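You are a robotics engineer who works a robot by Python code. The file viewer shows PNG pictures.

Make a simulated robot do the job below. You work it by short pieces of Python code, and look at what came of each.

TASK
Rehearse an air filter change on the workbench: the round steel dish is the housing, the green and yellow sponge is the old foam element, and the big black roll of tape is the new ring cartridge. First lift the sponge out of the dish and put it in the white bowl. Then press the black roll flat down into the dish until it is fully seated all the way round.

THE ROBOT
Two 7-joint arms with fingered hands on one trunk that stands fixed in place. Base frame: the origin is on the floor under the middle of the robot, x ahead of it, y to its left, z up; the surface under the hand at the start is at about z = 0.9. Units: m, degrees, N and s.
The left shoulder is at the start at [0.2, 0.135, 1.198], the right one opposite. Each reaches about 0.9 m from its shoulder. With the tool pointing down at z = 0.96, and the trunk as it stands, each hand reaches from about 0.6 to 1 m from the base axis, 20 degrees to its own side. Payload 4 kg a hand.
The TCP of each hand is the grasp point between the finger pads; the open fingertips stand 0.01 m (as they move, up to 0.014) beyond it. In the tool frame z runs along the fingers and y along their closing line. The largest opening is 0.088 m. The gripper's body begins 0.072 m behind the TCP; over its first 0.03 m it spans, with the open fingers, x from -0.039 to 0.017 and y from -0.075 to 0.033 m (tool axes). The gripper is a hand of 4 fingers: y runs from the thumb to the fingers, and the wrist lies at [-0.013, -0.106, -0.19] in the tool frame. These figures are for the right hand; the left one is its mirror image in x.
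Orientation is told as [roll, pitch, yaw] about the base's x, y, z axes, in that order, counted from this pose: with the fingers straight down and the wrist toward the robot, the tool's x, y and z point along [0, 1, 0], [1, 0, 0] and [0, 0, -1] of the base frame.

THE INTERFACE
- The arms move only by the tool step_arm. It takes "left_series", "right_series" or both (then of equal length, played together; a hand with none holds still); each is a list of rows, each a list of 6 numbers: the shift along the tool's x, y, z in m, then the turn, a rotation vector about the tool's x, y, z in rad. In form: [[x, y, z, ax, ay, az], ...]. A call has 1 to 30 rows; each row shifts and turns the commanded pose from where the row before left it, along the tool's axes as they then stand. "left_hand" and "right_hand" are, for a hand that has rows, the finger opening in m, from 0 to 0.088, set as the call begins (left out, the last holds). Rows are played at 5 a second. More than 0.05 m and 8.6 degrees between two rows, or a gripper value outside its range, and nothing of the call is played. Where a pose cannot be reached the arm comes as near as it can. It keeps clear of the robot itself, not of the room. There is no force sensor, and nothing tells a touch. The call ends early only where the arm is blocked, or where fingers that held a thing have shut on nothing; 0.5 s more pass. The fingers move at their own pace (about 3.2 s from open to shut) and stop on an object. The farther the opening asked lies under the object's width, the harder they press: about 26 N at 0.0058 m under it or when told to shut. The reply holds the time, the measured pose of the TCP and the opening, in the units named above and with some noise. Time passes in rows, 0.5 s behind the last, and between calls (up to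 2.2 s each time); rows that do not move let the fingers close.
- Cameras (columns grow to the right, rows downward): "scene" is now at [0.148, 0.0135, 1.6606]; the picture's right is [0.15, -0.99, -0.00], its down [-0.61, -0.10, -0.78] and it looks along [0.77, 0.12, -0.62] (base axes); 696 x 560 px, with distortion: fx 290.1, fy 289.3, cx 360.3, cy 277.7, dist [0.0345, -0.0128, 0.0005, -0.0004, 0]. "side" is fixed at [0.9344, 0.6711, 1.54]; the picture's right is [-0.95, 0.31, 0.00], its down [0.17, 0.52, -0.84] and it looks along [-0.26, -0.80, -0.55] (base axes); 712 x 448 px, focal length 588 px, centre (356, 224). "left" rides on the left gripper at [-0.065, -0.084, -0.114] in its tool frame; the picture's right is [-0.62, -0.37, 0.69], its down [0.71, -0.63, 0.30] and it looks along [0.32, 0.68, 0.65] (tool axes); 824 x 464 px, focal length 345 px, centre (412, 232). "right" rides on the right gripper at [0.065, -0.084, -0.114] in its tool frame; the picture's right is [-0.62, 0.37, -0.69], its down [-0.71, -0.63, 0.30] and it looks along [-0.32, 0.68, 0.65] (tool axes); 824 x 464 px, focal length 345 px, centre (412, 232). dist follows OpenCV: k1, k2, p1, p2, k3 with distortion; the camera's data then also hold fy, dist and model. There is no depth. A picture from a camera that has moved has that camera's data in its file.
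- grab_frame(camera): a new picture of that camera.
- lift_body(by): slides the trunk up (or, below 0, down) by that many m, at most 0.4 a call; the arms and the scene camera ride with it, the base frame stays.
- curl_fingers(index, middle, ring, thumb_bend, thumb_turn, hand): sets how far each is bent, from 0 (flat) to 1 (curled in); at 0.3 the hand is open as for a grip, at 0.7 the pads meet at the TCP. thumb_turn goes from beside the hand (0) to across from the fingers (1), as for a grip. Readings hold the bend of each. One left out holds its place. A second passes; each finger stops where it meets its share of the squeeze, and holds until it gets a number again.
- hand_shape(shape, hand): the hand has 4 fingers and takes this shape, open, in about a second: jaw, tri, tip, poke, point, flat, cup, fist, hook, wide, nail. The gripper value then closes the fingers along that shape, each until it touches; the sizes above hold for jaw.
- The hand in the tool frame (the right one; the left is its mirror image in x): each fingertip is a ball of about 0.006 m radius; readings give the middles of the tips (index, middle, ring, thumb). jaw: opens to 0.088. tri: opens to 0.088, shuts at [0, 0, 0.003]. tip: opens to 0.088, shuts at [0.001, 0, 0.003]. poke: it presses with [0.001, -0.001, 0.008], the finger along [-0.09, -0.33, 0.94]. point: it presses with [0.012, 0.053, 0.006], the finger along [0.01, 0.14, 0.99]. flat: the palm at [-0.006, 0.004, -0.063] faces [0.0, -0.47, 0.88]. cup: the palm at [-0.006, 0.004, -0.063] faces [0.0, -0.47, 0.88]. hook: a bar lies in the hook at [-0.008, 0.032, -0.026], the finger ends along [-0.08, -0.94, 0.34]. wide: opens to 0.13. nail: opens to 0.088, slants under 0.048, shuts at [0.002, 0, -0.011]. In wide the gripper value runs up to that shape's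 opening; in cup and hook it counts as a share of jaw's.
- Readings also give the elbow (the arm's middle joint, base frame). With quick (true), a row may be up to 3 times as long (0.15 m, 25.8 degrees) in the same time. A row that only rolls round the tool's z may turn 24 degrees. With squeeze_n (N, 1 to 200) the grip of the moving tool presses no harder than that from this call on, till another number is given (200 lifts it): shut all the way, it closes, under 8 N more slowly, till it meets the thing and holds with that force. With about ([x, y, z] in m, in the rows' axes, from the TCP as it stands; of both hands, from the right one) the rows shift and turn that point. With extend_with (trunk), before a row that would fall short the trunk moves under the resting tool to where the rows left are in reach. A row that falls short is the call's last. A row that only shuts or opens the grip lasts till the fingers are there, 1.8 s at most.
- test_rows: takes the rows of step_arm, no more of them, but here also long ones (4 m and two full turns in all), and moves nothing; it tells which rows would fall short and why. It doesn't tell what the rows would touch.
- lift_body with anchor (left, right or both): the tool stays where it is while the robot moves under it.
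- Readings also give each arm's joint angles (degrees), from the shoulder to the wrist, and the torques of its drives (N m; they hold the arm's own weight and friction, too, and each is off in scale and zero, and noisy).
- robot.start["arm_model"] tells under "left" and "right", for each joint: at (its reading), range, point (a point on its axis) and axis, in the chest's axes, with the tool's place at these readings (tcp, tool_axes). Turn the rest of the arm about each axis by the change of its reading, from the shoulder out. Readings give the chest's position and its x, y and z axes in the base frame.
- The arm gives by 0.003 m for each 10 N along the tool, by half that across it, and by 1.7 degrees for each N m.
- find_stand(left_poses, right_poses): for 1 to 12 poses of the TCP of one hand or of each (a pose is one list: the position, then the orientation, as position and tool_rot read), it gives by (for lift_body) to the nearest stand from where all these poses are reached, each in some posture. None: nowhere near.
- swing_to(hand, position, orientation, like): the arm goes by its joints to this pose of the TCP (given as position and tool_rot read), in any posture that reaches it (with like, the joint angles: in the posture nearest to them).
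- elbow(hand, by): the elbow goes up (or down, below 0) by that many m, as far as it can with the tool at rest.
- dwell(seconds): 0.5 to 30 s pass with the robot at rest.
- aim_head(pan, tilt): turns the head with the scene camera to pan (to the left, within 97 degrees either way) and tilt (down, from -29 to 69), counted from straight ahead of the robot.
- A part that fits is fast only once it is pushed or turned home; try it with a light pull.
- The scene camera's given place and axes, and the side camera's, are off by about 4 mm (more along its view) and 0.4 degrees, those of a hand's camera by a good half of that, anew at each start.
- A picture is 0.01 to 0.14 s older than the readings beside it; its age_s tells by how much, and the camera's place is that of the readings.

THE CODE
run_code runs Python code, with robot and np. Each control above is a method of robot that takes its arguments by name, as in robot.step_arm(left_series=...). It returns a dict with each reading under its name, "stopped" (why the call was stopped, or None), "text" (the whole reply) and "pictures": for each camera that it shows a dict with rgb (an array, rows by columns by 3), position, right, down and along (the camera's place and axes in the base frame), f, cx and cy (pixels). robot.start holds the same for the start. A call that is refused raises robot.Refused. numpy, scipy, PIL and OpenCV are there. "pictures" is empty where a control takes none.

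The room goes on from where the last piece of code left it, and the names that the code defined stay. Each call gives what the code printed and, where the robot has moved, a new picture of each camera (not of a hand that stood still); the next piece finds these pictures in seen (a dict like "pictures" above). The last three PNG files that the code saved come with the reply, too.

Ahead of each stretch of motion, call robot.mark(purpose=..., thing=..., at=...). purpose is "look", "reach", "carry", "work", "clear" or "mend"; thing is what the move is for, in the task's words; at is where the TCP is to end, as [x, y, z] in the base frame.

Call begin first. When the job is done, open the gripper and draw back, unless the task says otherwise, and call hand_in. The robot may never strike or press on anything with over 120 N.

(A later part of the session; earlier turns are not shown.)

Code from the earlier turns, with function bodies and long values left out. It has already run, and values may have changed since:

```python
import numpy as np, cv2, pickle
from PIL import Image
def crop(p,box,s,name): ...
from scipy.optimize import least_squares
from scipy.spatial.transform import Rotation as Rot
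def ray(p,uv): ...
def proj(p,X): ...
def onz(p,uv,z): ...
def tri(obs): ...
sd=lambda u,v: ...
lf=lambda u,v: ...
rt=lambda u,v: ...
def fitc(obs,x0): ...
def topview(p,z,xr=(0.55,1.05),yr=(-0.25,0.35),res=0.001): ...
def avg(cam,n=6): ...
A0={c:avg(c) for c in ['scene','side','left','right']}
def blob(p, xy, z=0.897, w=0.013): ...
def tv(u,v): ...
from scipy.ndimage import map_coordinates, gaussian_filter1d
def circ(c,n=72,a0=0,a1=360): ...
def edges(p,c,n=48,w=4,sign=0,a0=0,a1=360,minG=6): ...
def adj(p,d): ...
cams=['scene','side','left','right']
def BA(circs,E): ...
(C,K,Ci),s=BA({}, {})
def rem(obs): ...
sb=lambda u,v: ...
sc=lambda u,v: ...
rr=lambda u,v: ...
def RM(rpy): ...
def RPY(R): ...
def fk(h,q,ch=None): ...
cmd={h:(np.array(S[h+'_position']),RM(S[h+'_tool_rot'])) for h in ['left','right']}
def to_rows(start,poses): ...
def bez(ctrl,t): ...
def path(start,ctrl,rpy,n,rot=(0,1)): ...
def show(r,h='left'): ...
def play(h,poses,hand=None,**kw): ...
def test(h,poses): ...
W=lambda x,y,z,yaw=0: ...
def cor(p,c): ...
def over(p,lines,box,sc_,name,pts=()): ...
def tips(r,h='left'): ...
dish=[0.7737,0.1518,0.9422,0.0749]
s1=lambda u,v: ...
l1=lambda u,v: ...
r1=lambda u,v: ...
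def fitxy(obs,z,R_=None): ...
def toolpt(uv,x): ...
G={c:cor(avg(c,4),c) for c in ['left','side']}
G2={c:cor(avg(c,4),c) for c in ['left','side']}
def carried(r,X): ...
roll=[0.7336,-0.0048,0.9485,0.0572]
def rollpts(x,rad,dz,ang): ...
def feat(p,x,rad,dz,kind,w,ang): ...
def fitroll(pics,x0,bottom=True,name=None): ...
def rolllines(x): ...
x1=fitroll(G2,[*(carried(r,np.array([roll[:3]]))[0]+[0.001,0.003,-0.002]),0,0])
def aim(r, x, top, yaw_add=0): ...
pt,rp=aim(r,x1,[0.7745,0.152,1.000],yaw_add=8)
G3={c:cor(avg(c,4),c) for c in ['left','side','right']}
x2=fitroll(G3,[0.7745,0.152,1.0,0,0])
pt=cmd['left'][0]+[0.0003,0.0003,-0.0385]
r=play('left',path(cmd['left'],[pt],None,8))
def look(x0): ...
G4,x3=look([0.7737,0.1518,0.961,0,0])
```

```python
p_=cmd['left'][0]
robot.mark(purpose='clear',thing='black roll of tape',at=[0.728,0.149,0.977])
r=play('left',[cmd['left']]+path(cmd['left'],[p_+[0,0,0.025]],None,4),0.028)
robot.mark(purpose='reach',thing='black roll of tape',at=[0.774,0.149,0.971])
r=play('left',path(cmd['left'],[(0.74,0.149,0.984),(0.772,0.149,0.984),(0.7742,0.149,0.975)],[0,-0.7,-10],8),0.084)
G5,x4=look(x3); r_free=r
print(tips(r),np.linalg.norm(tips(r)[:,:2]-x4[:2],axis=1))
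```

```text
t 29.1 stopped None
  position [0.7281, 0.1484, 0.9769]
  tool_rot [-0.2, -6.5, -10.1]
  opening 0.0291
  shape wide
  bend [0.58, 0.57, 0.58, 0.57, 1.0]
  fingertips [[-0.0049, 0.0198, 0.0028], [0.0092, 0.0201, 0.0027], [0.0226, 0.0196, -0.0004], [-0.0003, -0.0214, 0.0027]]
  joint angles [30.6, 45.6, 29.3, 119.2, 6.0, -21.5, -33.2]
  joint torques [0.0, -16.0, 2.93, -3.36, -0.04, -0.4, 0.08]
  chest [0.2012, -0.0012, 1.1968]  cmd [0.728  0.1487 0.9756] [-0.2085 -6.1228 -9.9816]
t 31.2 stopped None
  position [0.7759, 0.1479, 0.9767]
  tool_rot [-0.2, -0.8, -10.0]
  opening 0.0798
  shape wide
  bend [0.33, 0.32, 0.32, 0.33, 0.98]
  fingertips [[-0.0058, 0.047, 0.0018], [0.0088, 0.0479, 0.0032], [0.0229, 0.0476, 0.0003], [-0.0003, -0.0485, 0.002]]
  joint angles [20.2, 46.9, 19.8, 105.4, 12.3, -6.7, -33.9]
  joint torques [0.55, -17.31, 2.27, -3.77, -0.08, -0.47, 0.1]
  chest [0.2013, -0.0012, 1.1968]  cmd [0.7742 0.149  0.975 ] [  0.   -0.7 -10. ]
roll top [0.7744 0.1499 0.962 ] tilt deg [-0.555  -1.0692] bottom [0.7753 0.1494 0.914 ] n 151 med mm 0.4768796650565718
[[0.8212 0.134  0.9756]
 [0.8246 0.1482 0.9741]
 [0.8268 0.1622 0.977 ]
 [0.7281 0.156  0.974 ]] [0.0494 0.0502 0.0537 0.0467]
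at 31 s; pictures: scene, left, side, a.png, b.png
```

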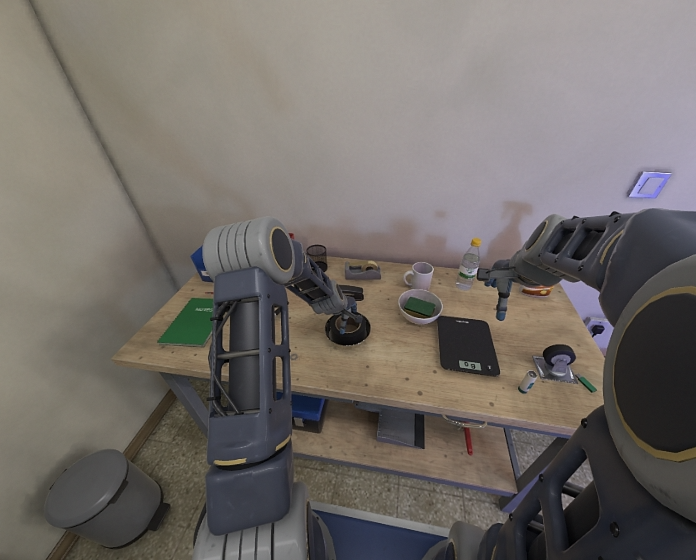

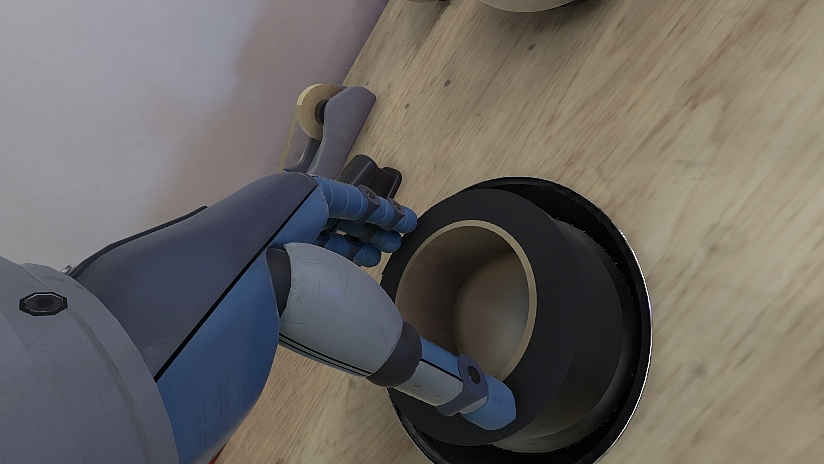

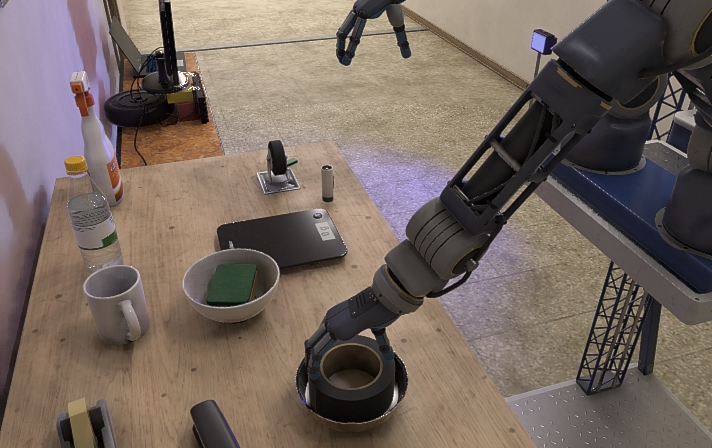

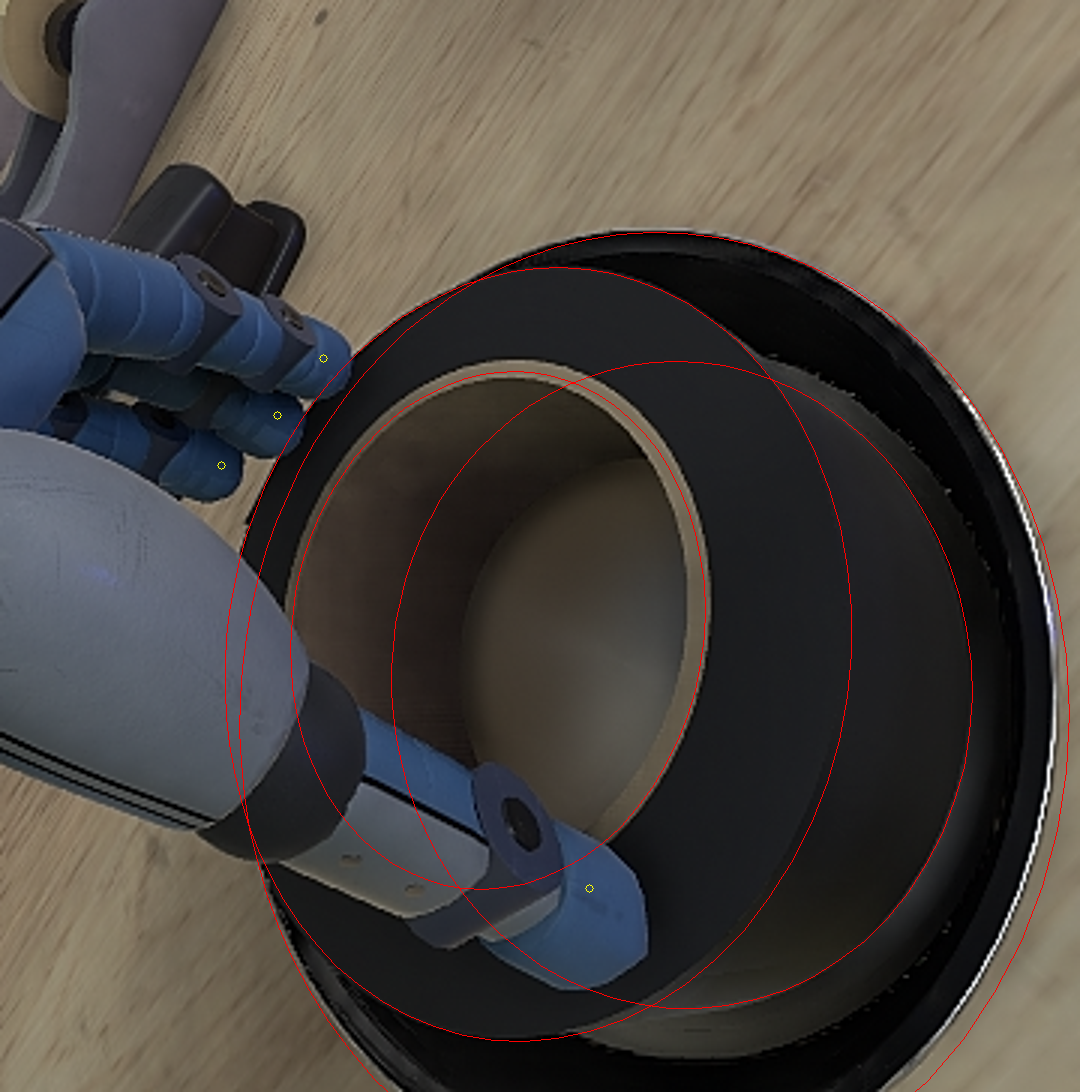

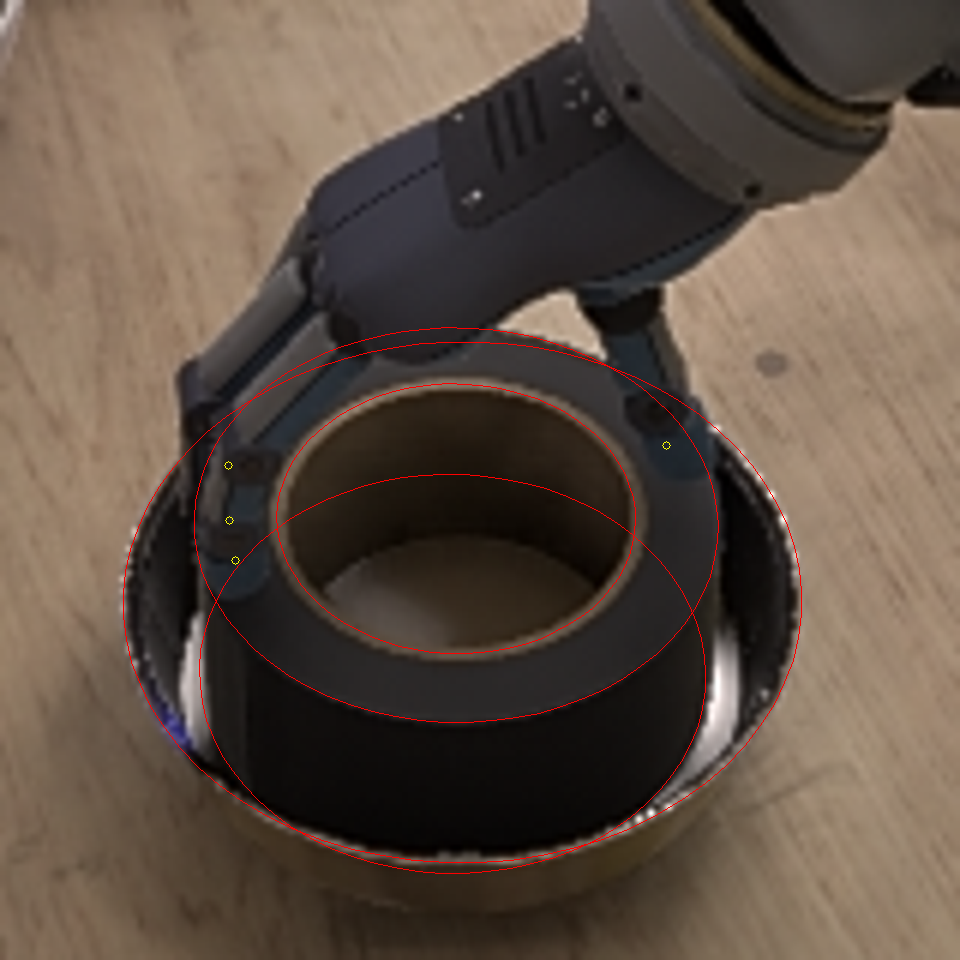

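```python
def force(r,r0):
    q=np.array(r['left_joint angles']); p0=fk('left',q)[0]; J=[]
    for i in range(7):
        d=np.zeros(7); d[i]=0.01; J.append((fk('left',q+d)[0]-p0)/np.radians(0.01))
    return -np.linalg.lstsq(np.array(J),np.array(r['left_joint torques'])-r0['left_joint torques'],rcond=None)[0]
pt=cmd['left'][0]+[-0.002,0.0005,-0.016]
robot.mark(purpose='work',thing='black roll of tape',at=[float(v) for v in pt])
ps=path(cmd['left'],[cmd['left'][0]+[-0.002,0.0005,-0.002],pt],None,7)
r=play('left',ps+[ps[-1]]*3)
print('force on hand',force(r,r_free))
G6,x5=look(x4)
print(tips(r),np.linalg.norm(tips(r)[:,:2]-x5[:2],axis=1))
```

```text
t 33.7 stopped None
  position [0.7749, 0.1493, 0.9701]
  tool_rot [0.3, -1.9, -10.3]
  opening 0.0787
  shape wide
  bend [0.33, 0.33, 0.32, 0.34, 0.97]
  fingertips [[-0.0058, 0.047, 0.0018], [0.0083, 0.0464, 0.0027], [0.0229, 0.0476, 0.0003], [-0.0003, -0.0494, 0.0017]]
  joint angles [21.2, 48.1, 20.8, 105.9, 11.2, -9.3, -34.0]
  joint torques [0.6, -8.47, 0.18, -0.68, 0.02, 0.43, -0.01]
  chest [0.2004, -0.0014, 1.197]  cmd [0.7722 0.1495 0.959 ] [  0.   -0.7 -10. ]
force on hand [-4.1503  0.0808 17.8619]
roll top [0.7747 0.1499 0.9618] tilt deg [-0.5925 -0.3676] bottom [0.775  0.1494 0.9138] n 117 med mm 0.41349827494582825
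[[0.8201 0.1352 0.9698]
 [0.8221 0.1492 0.969 ]
 [0.8258 0.1633 0.9715]
 [0.7263 0.1578 0.9668]] [0.0478 0.0474 0.0528 0.049 ]
at 34 s; pictures: scene, left, side, a.png, b.png
```

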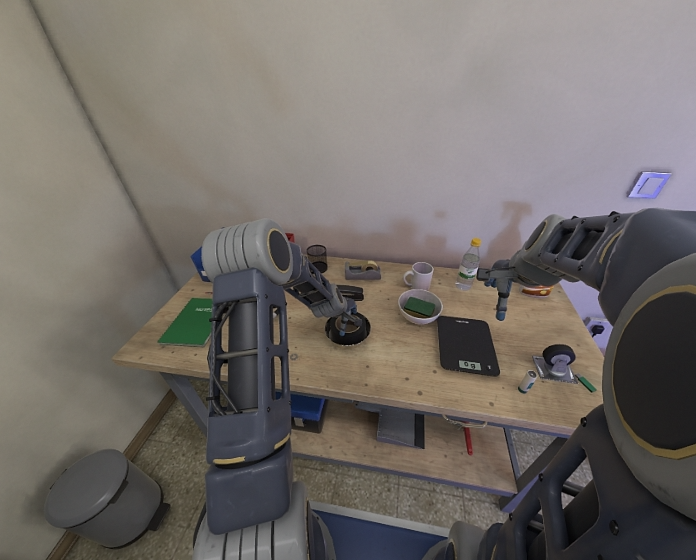

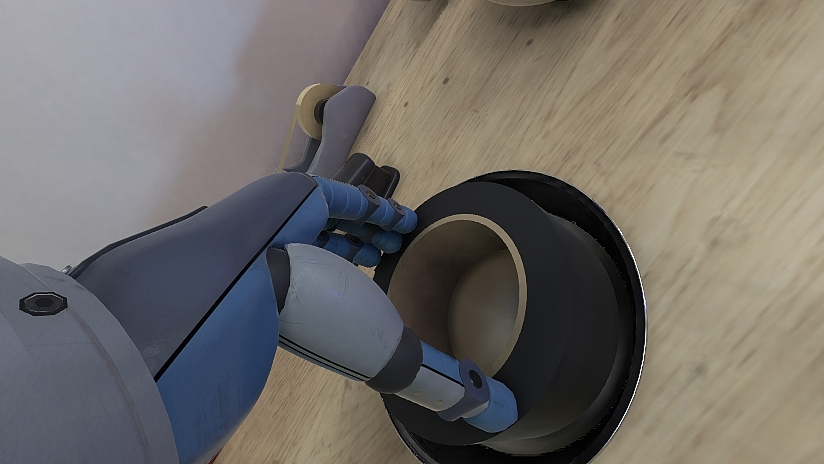

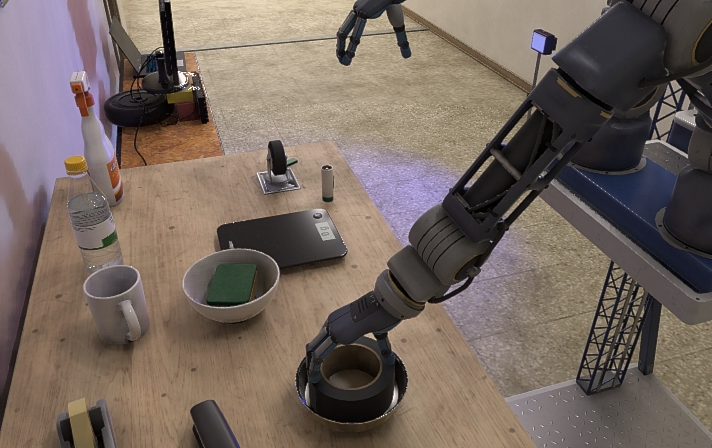

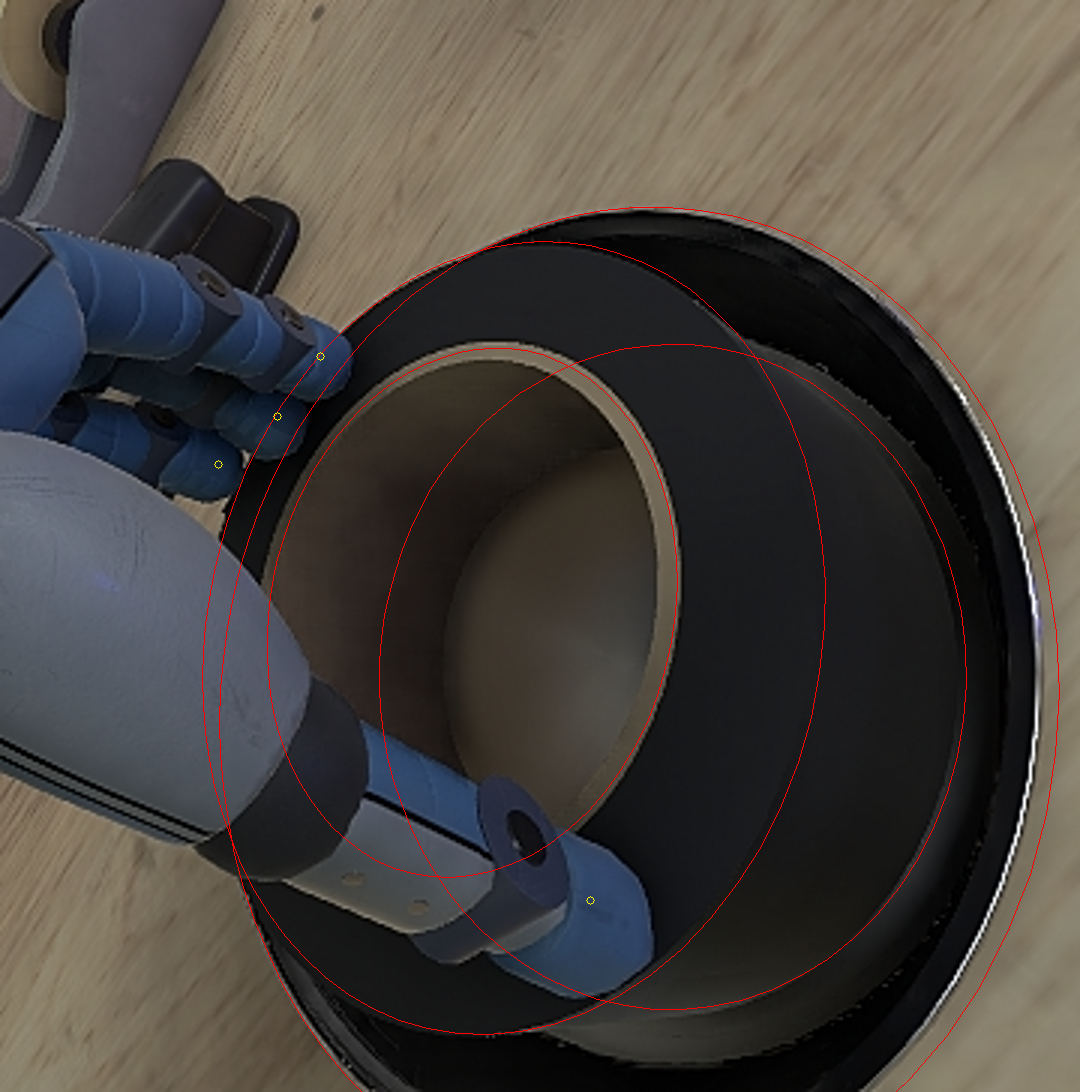

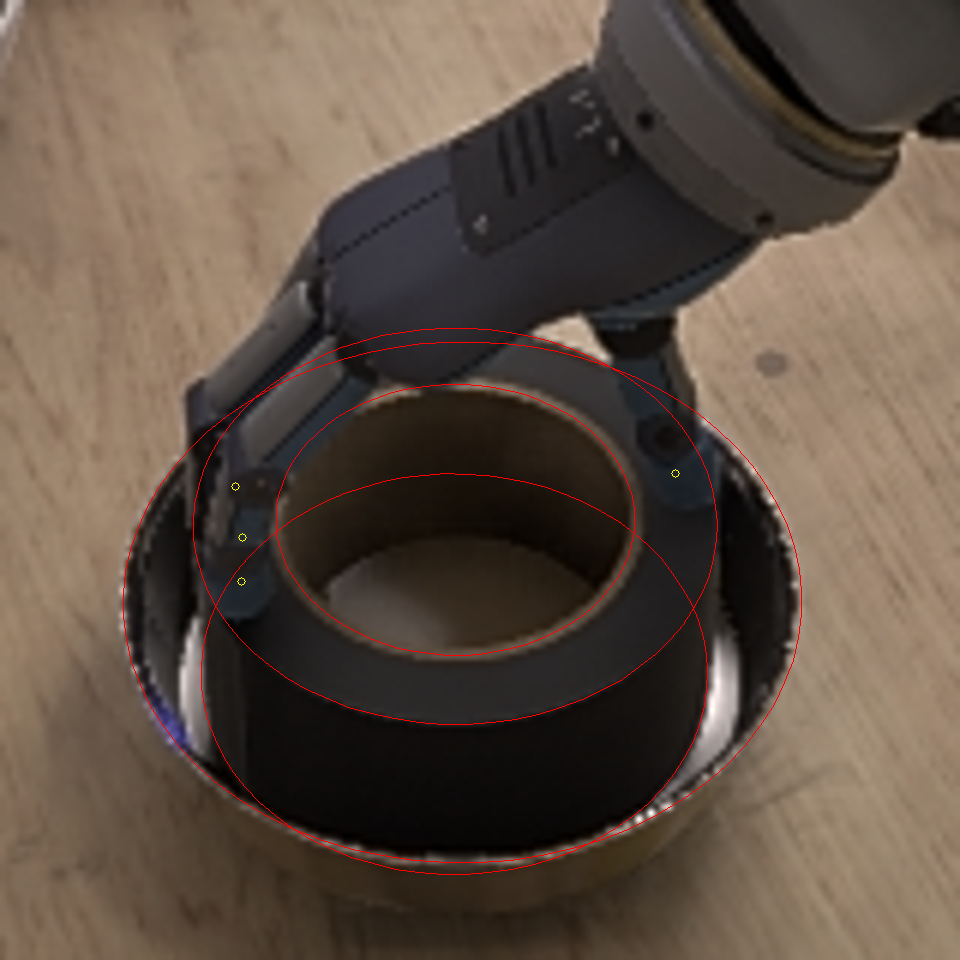

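```python
pt=cmd['left'][0]+[-0.001,0,-0.008]
robot.mark(purpose='work',thing='black roll of tape',at=[float(v) for v in pt])
ps=path(cmd['left'],[pt],[0,2.5,-10],5)
r=play('left',ps+[ps[-1]]*3)
print('force on hand',force(r,r_free))
G7,x6=look(x5)
print(tips(r),np.linalg.norm(tips(r)[:,:2]-x6[:2],axis=1))
for nm,GG in [('down',G4),('free',G5),('p1',G6),('p2',G7)]:
    F=feat(GG['side'],x5,0.0392,0,'ridge',3,np.arange(30,120,3.)); print(nm,len(F),np.mean([f[1] for f in F],0))
```

```text
t 35.8 stopped None
  position [0.777, 0.1486, 0.9717]
  tool_rot [0.7, -0.7, -10.4]
  opening 0.0877
  shape wide
  bend [0.33, 0.31, 0.32, 0.38, 0.97]
  fingertips [[-0.0059, 0.0482, 0.0025], [0.0094, 0.049, 0.0035], [0.0229, 0.0476, 0.0003], [0.0003, -0.047, 0.0008]]
  joint angles [19.0, 47.9, 18.6, 104.5, 12.2, -7.2, -33.9]
  joint torques [0.85, 1.43, -2.02, 4.69, 0.12, 2.43, -0.1]
  chest [0.2004, 0.0003, 1.1972]  cmd [0.7712 0.1495 0.951 ] [  0.    2.5 -10. ]
force on hand [-2.6694 -0.188  34.9723]
roll top [0.7767 0.1494 0.962 ] tilt deg [-1.2341 -0.8768] bottom [0.7774 0.1483 0.9141] n 115 med mm 0.43055206692451525
[[0.8234 0.1341 0.9697]
 [0.8269 0.149  0.9689]
 [0.8279 0.1625 0.9723]
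 [0.7308 0.1574 0.9703]] [0.0491 0.0502 0.0529 0.0466]
down 30 [351.2892 386.6645]
free 30 [351.2616 386.7767]
p1 29 [351.9664 386.9902]
p2 29 [351.7688 387.0376]
at 36 s; pictures: scene, left, side, a.png, b.png
```

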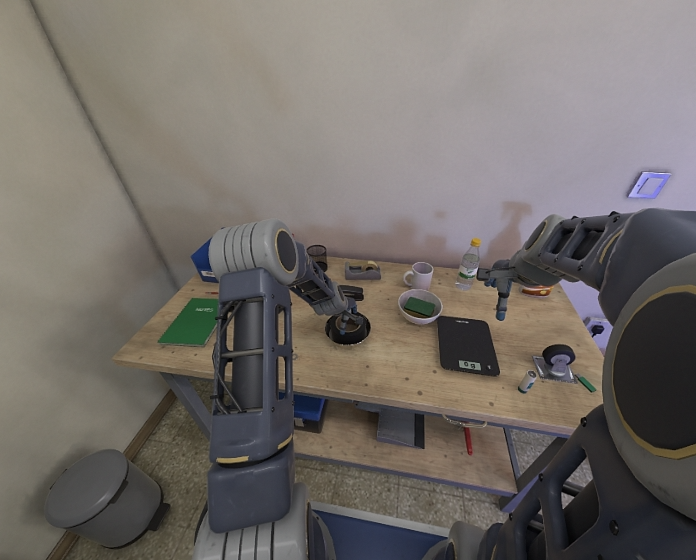

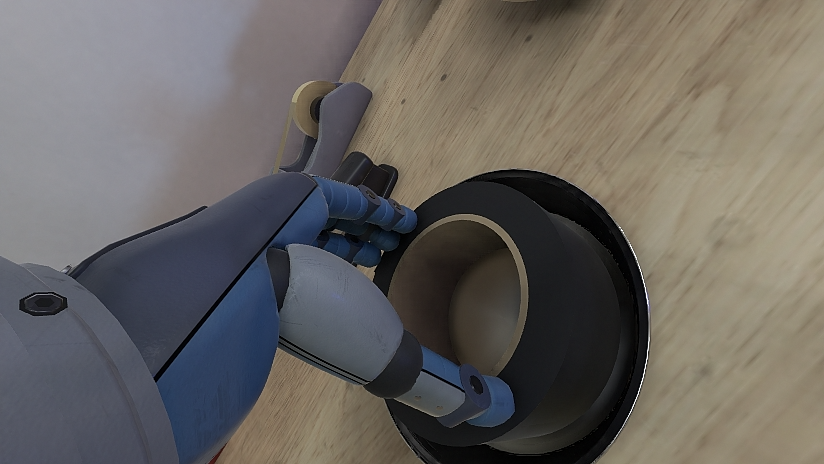

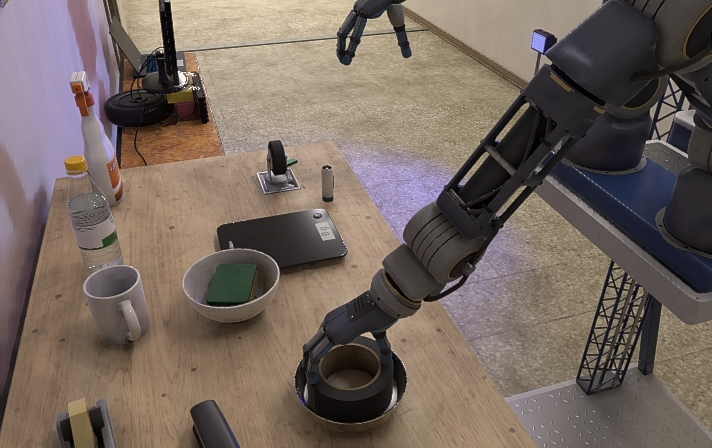

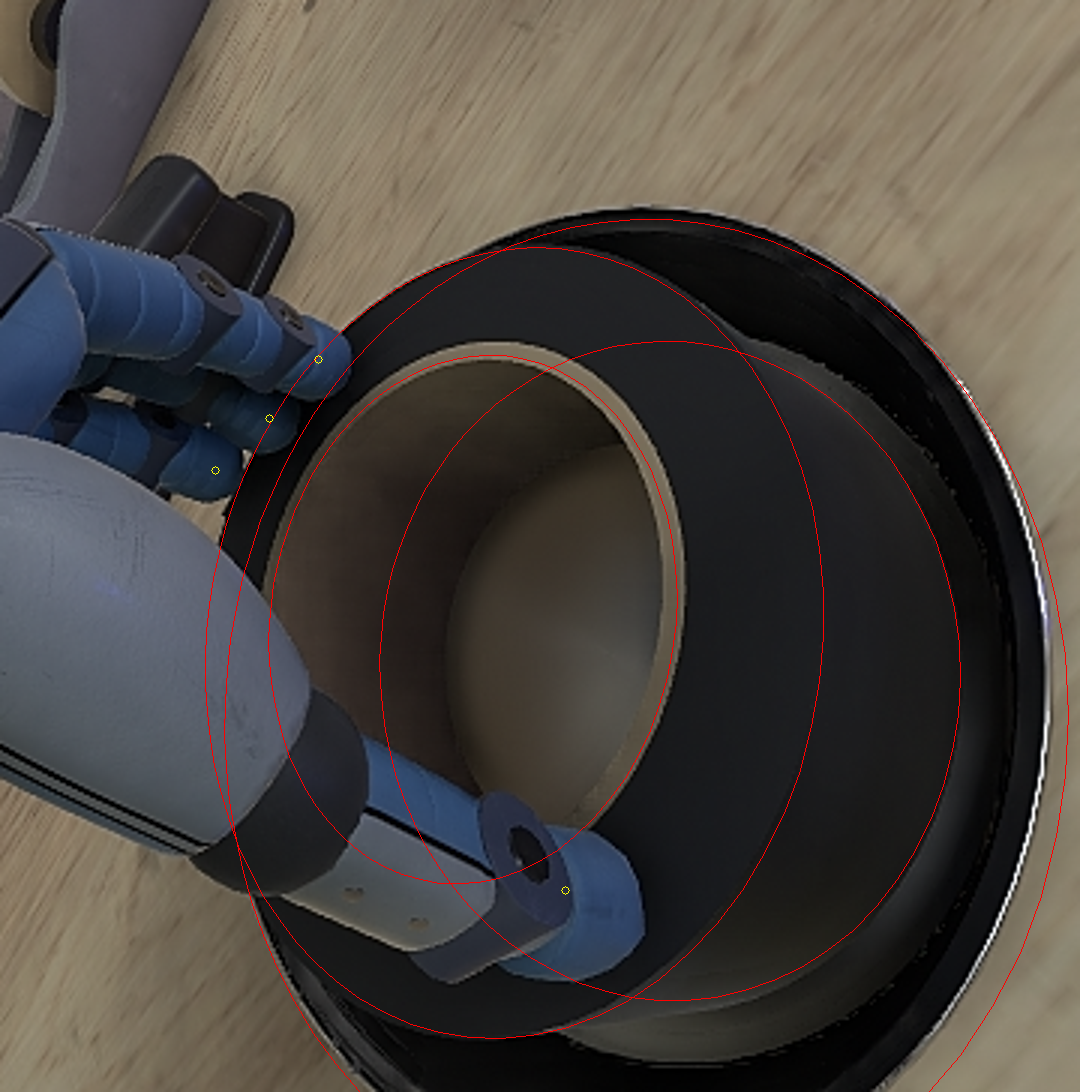

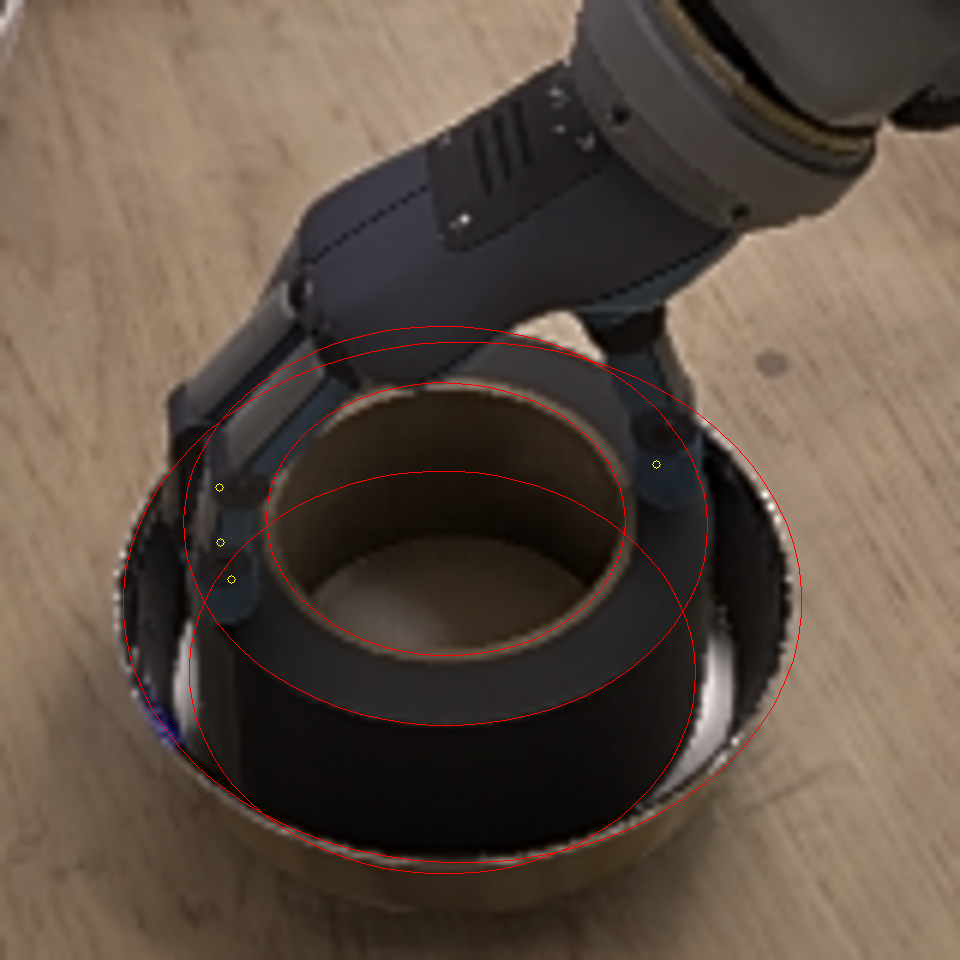

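```python
robot.mark(purpose='clear',thing='black roll of tape',at=[0.68,0.25,1.13])
ps=path(cmd['left'],[(0.776,0.149,1.0),(0.776,0.149,1.07),(0.68,0.25,1.13)],[0,-0.7,-10],13,rot=(0,0.08))
r=play('left',ps)
E={c:cor(avg(c),c) for c in cams}
xe=fitroll({c:E[c] for c in ['left','side','right']},[0.776,0.151,0.961,0,0],bottom=False)
crop(E['side'],(275,300,435,440),7,'a.png')
uv=proj(E['left'],xe[:3])[0].astype(int); bx=(int(uv[0])-130,max(0,int(uv[1])-110),min(824,int(uv[0])+150),int(uv[1])+130); print(bx)
crop(E['left'],bx,4,'b.png')
crop(E['scene'],(310,275,460,375),8,'c.png')
```

```text
t 38.9 stopped None
  position [0.681, 0.2504, 1.1306]
  tool_rot [0.1, -1.0, -10.2]
  opening 0.0806
  shape wide
  bend [0.32, 0.32, 0.32, 0.33, 0.98]
  fingertips [[-0.0053, 0.0476, 0.0028], [0.0094, 0.0485, 0.0035], [0.0229, 0.0476, 0.0003], [0.0007, -0.0492, 0.0016]]
  joint angles [56.6, 24.6, 43.2, 117.1, 11.2, 10.9, -41.8]
  joint torques [0.28, -11.89, 2.67, -4.79, 0.2, -0.27, 0.02]
  chest [0.2013, 0.0006, 1.1972]  cmd [0.68 0.25 1.13] [  0.   -0.7 -10. ]
roll top [0.776  0.1505 0.9624] tilt deg [-0.213  -0.1969] bottom [0.7761 0.1503 0.9144] n 197 med mm 0.22381081098988426
(435, 69, 715, 309)
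at 39 s; pictures: scene, left, side, a.png, b.png, c.png
```

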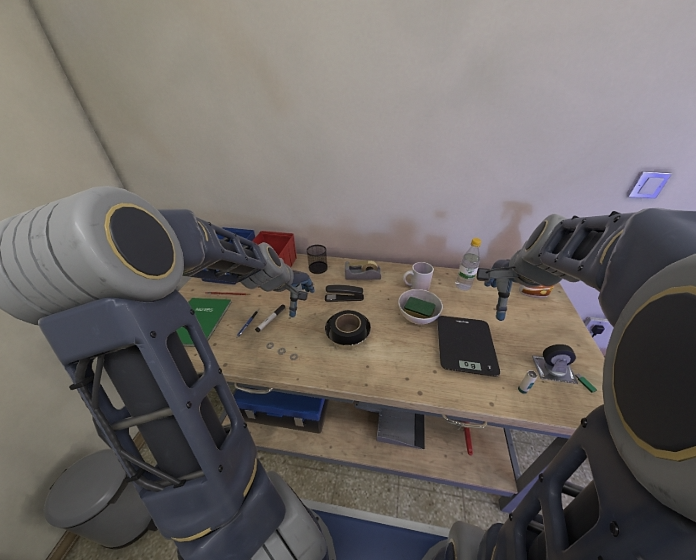

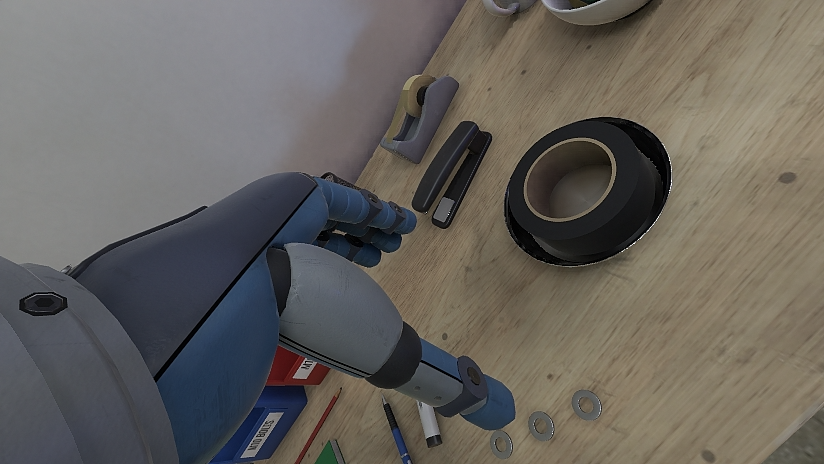

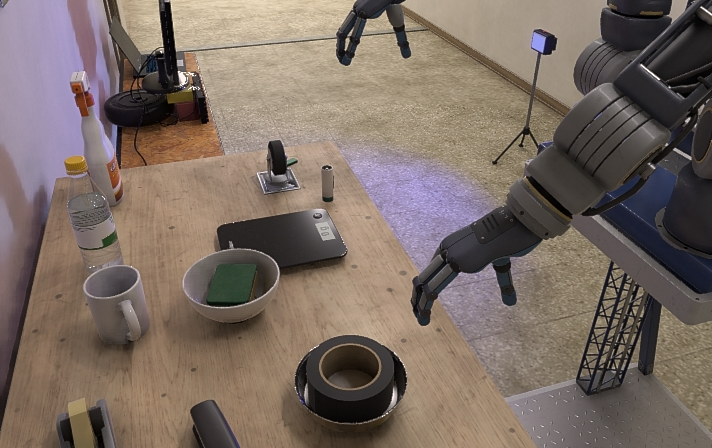

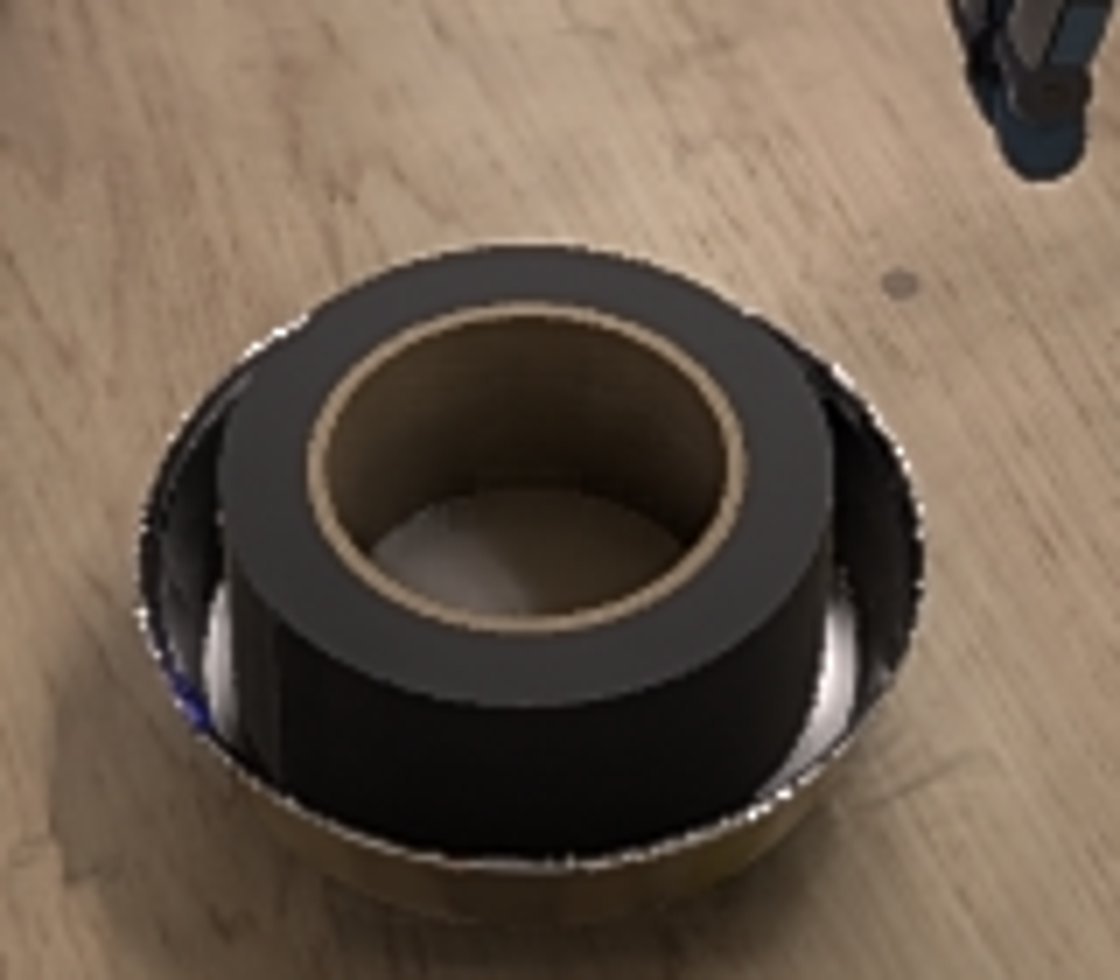

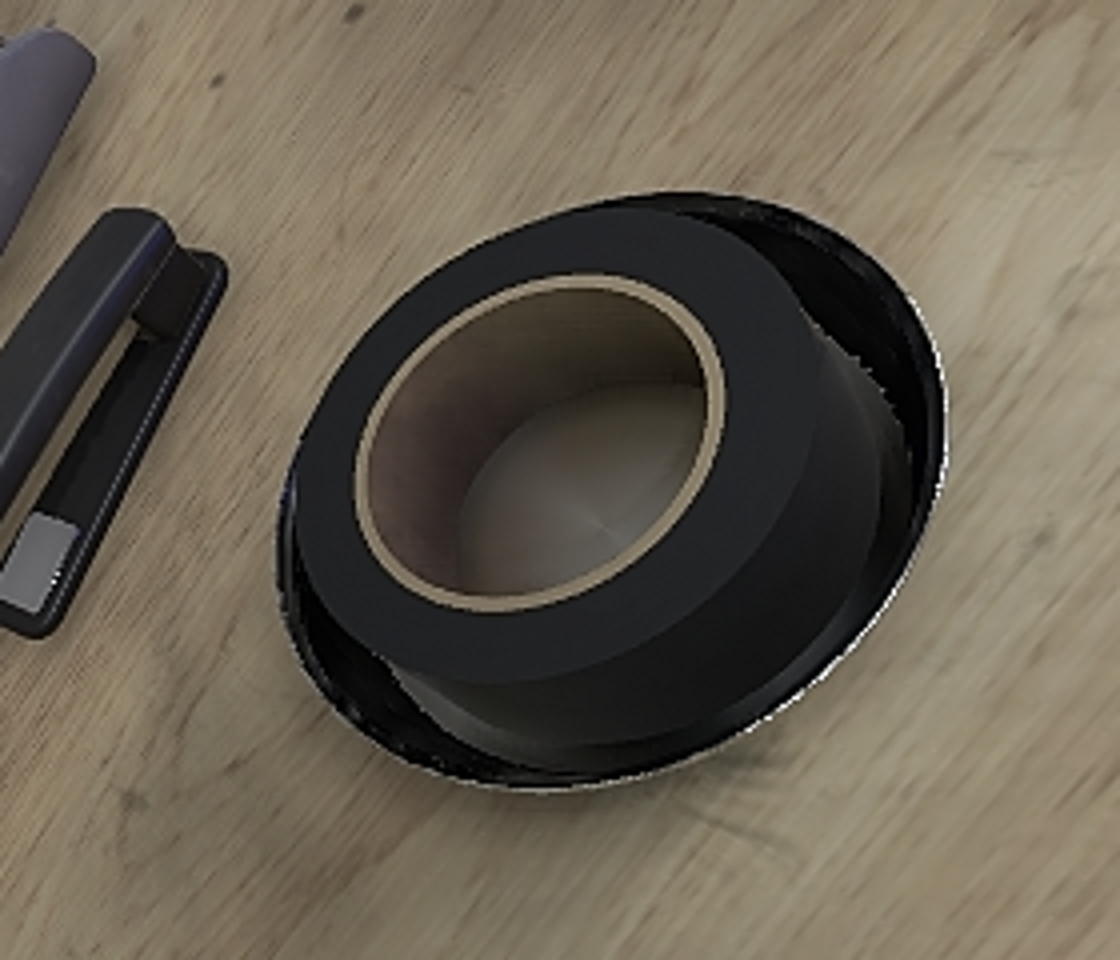

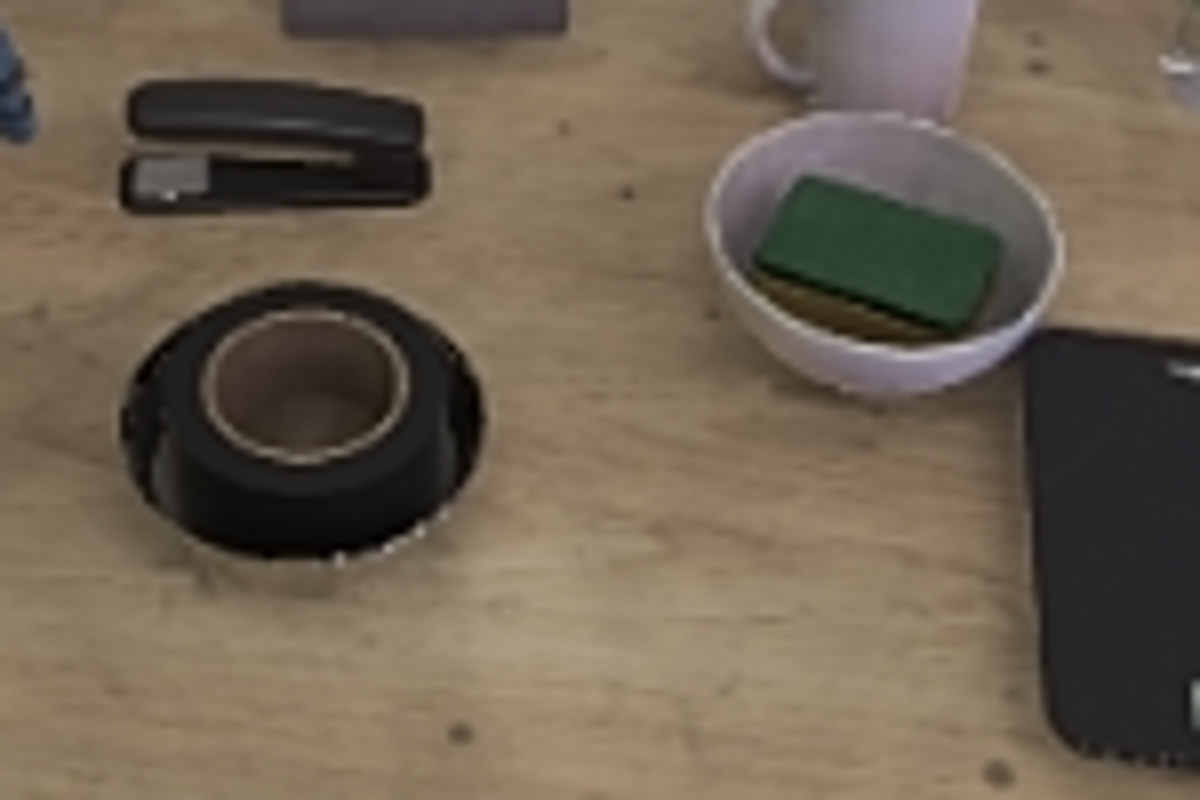

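```python
se=lambda u,v:(E['side'],np.array([275+u/7,300+v/7]))
le=lambda u,v:(E['left'],np.array([435+u/4,69+v/4]))
d2=[se(*a) for a in [(137,555),(926,540),(530,870),(200,385),(860,388),(290,803),(790,795)]]+[le(*a) for a in [(275,550),(690,191),(950,420),(540,794),(830,675),(350,730),(870,255)]]
print('dish rim',fitc(d2,dish))
print('side+left',end=' '); xa=fitroll({c:E[c] for c in ['left','side']},xe,bottom=False)
print('side+right',end=' '); xb=fitroll({c:E[c] for c in ['right','side']},xe,bottom=False)
print('start',end=' '); x00=fitroll({c:C[c] for c in ['left','side','right']},[0.685,-0.0263,0.9485,0,0],bottom=False)
for k in 'abch':
    ob=[]
    for c in ['side','left']:
        b=blob(E[c],K[k][:2],z=0.9004,w=0.007)
        if b is not None: ob.append((E[c],proj(E[c],[*b,0.9004])[0]))
    if len(ob)==2: print(k,tri(ob)[0],K[k])
ib=[se(*a) for a in [(530,486),(400,527),(660,523)]]+[le(*a) for a in [(640,384),(540,408),(475,470),(459,530)]]
print('core bottom edge',fitc(ib,[.776,.15,.913,.0375]))
fe=[se(*a) for a in [(202,665),(857,665),(215,598),(843,600)]]+[le(*a) for a in [(400,690),(460,745),(540,770),(860,365),(900,425)]]
print('floor edge',fitc(fe,[.776,.15,.913,.063]))
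a=A0['side']['rgb'].astype(int); b=E['side']['rgb'].astype(int)
Image.fromarray(np.clip(np.abs(a-b)*3,0,255).astype('u1')).save('a.png')
Image.fromarray(np.vstack([A0['scene']['rgb'][210:460,100:620],E['scene']['rgb'][210:460,100:620]])).resize((1040,1000),Image.BICUBIC).save('b.png')
```

```text
dish rim (array([0.7753, 0.1519, 0.9428, 0.0749]), array([-0.4, -0.1,  0.6,  1.8,  0.4, -0.4,  0.6, -0.8, -0.4, -0.3, -0. ,
       -0.1, -0.1, -0.7]))
side+left roll top [0.776  0.1506 0.9626] tilt deg [-0.2153 -0.0643] bottom [0.776  0.1504 0.9146] n 171 med mm 0.19250510025617396
side+right roll top [0.7758 0.1499 0.9617] tilt deg [-0.2707  0.3971] bottom [0.7755 0.1497 0.9137] n 110 med mm 0.1535813745593695
start roll top [ 0.6852 -0.0259  0.9487] tilt deg [-0.2111  0.1387] bottom [ 0.6851 -0.0261  0.9007] n 221 med mm 0.23602326108292798
a [0.9757 0.0338 0.9007] [0.9758 0.0333 0.9004]
b [1.0186 0.0687 0.9006] [1.0187 0.0682 0.9004]
c [0.6664 0.0715 0.9013] [0.666  0.0707 0.9004]
h [ 0.9029 -0.0107  0.9008] [ 0.9029 -0.0113  0.9004]
core bottom edge (array([0.776 , 0.1511, 0.9192, 0.0353]), array([-0.8, -0.5,  0.7, -0. ,  0.9,  0.8, -1. ]))
floor edge (array([0.776 , 0.1521, 0.9123, 0.0631]), array([ 0. ,  0.4, -0.1, -0.3,  0.1,  0.3, -0.5, -0.1,  0.2]))
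at 39 s; pictures: a.png, b.png
```

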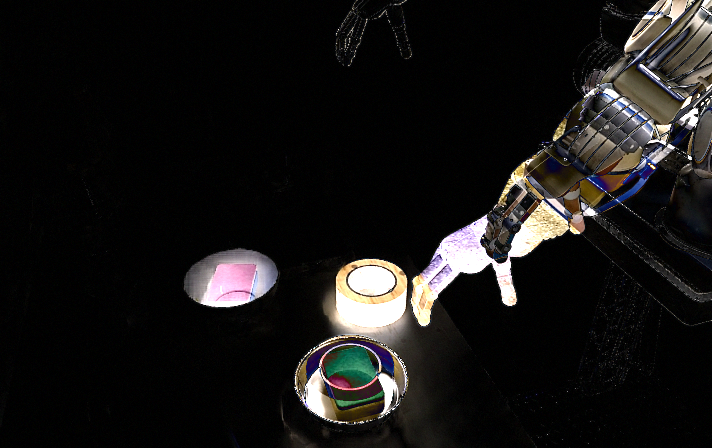

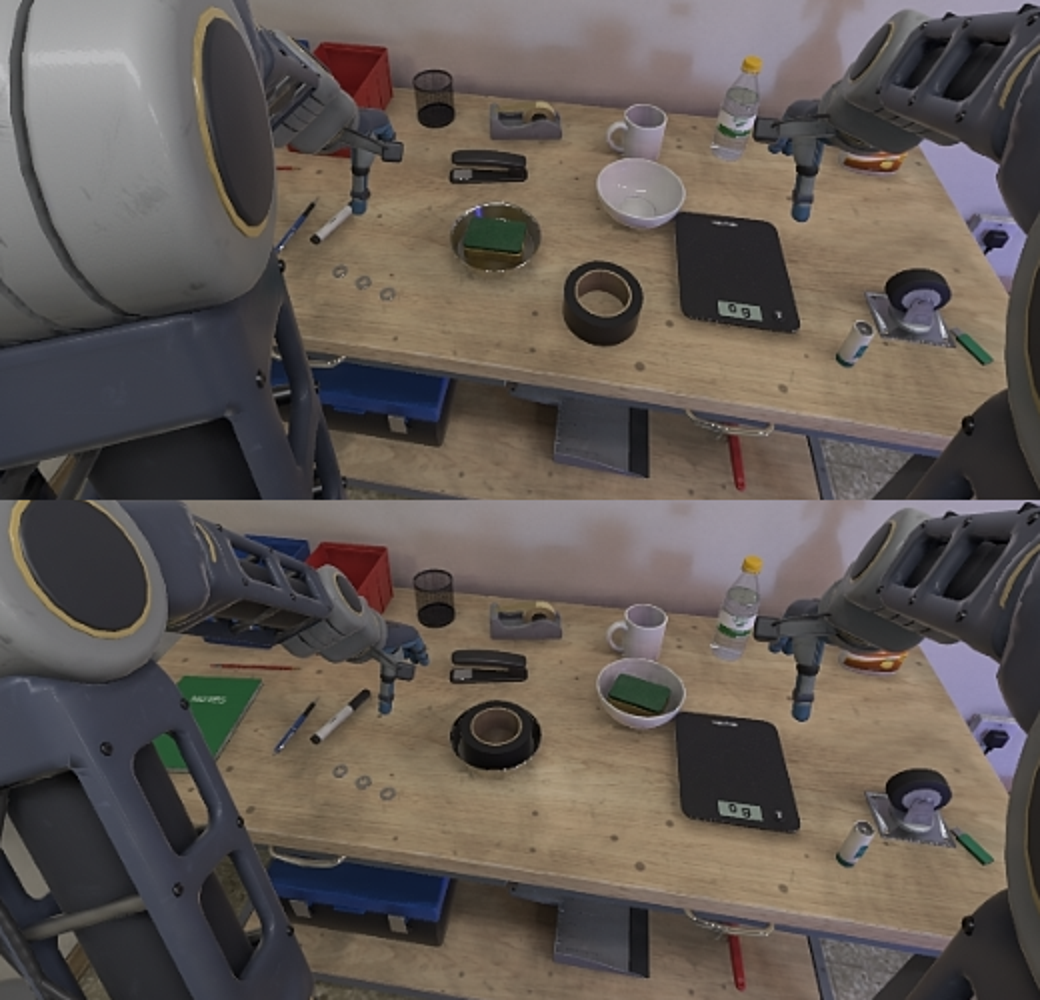

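Request:
hand_in()

```text
Handed in.
```

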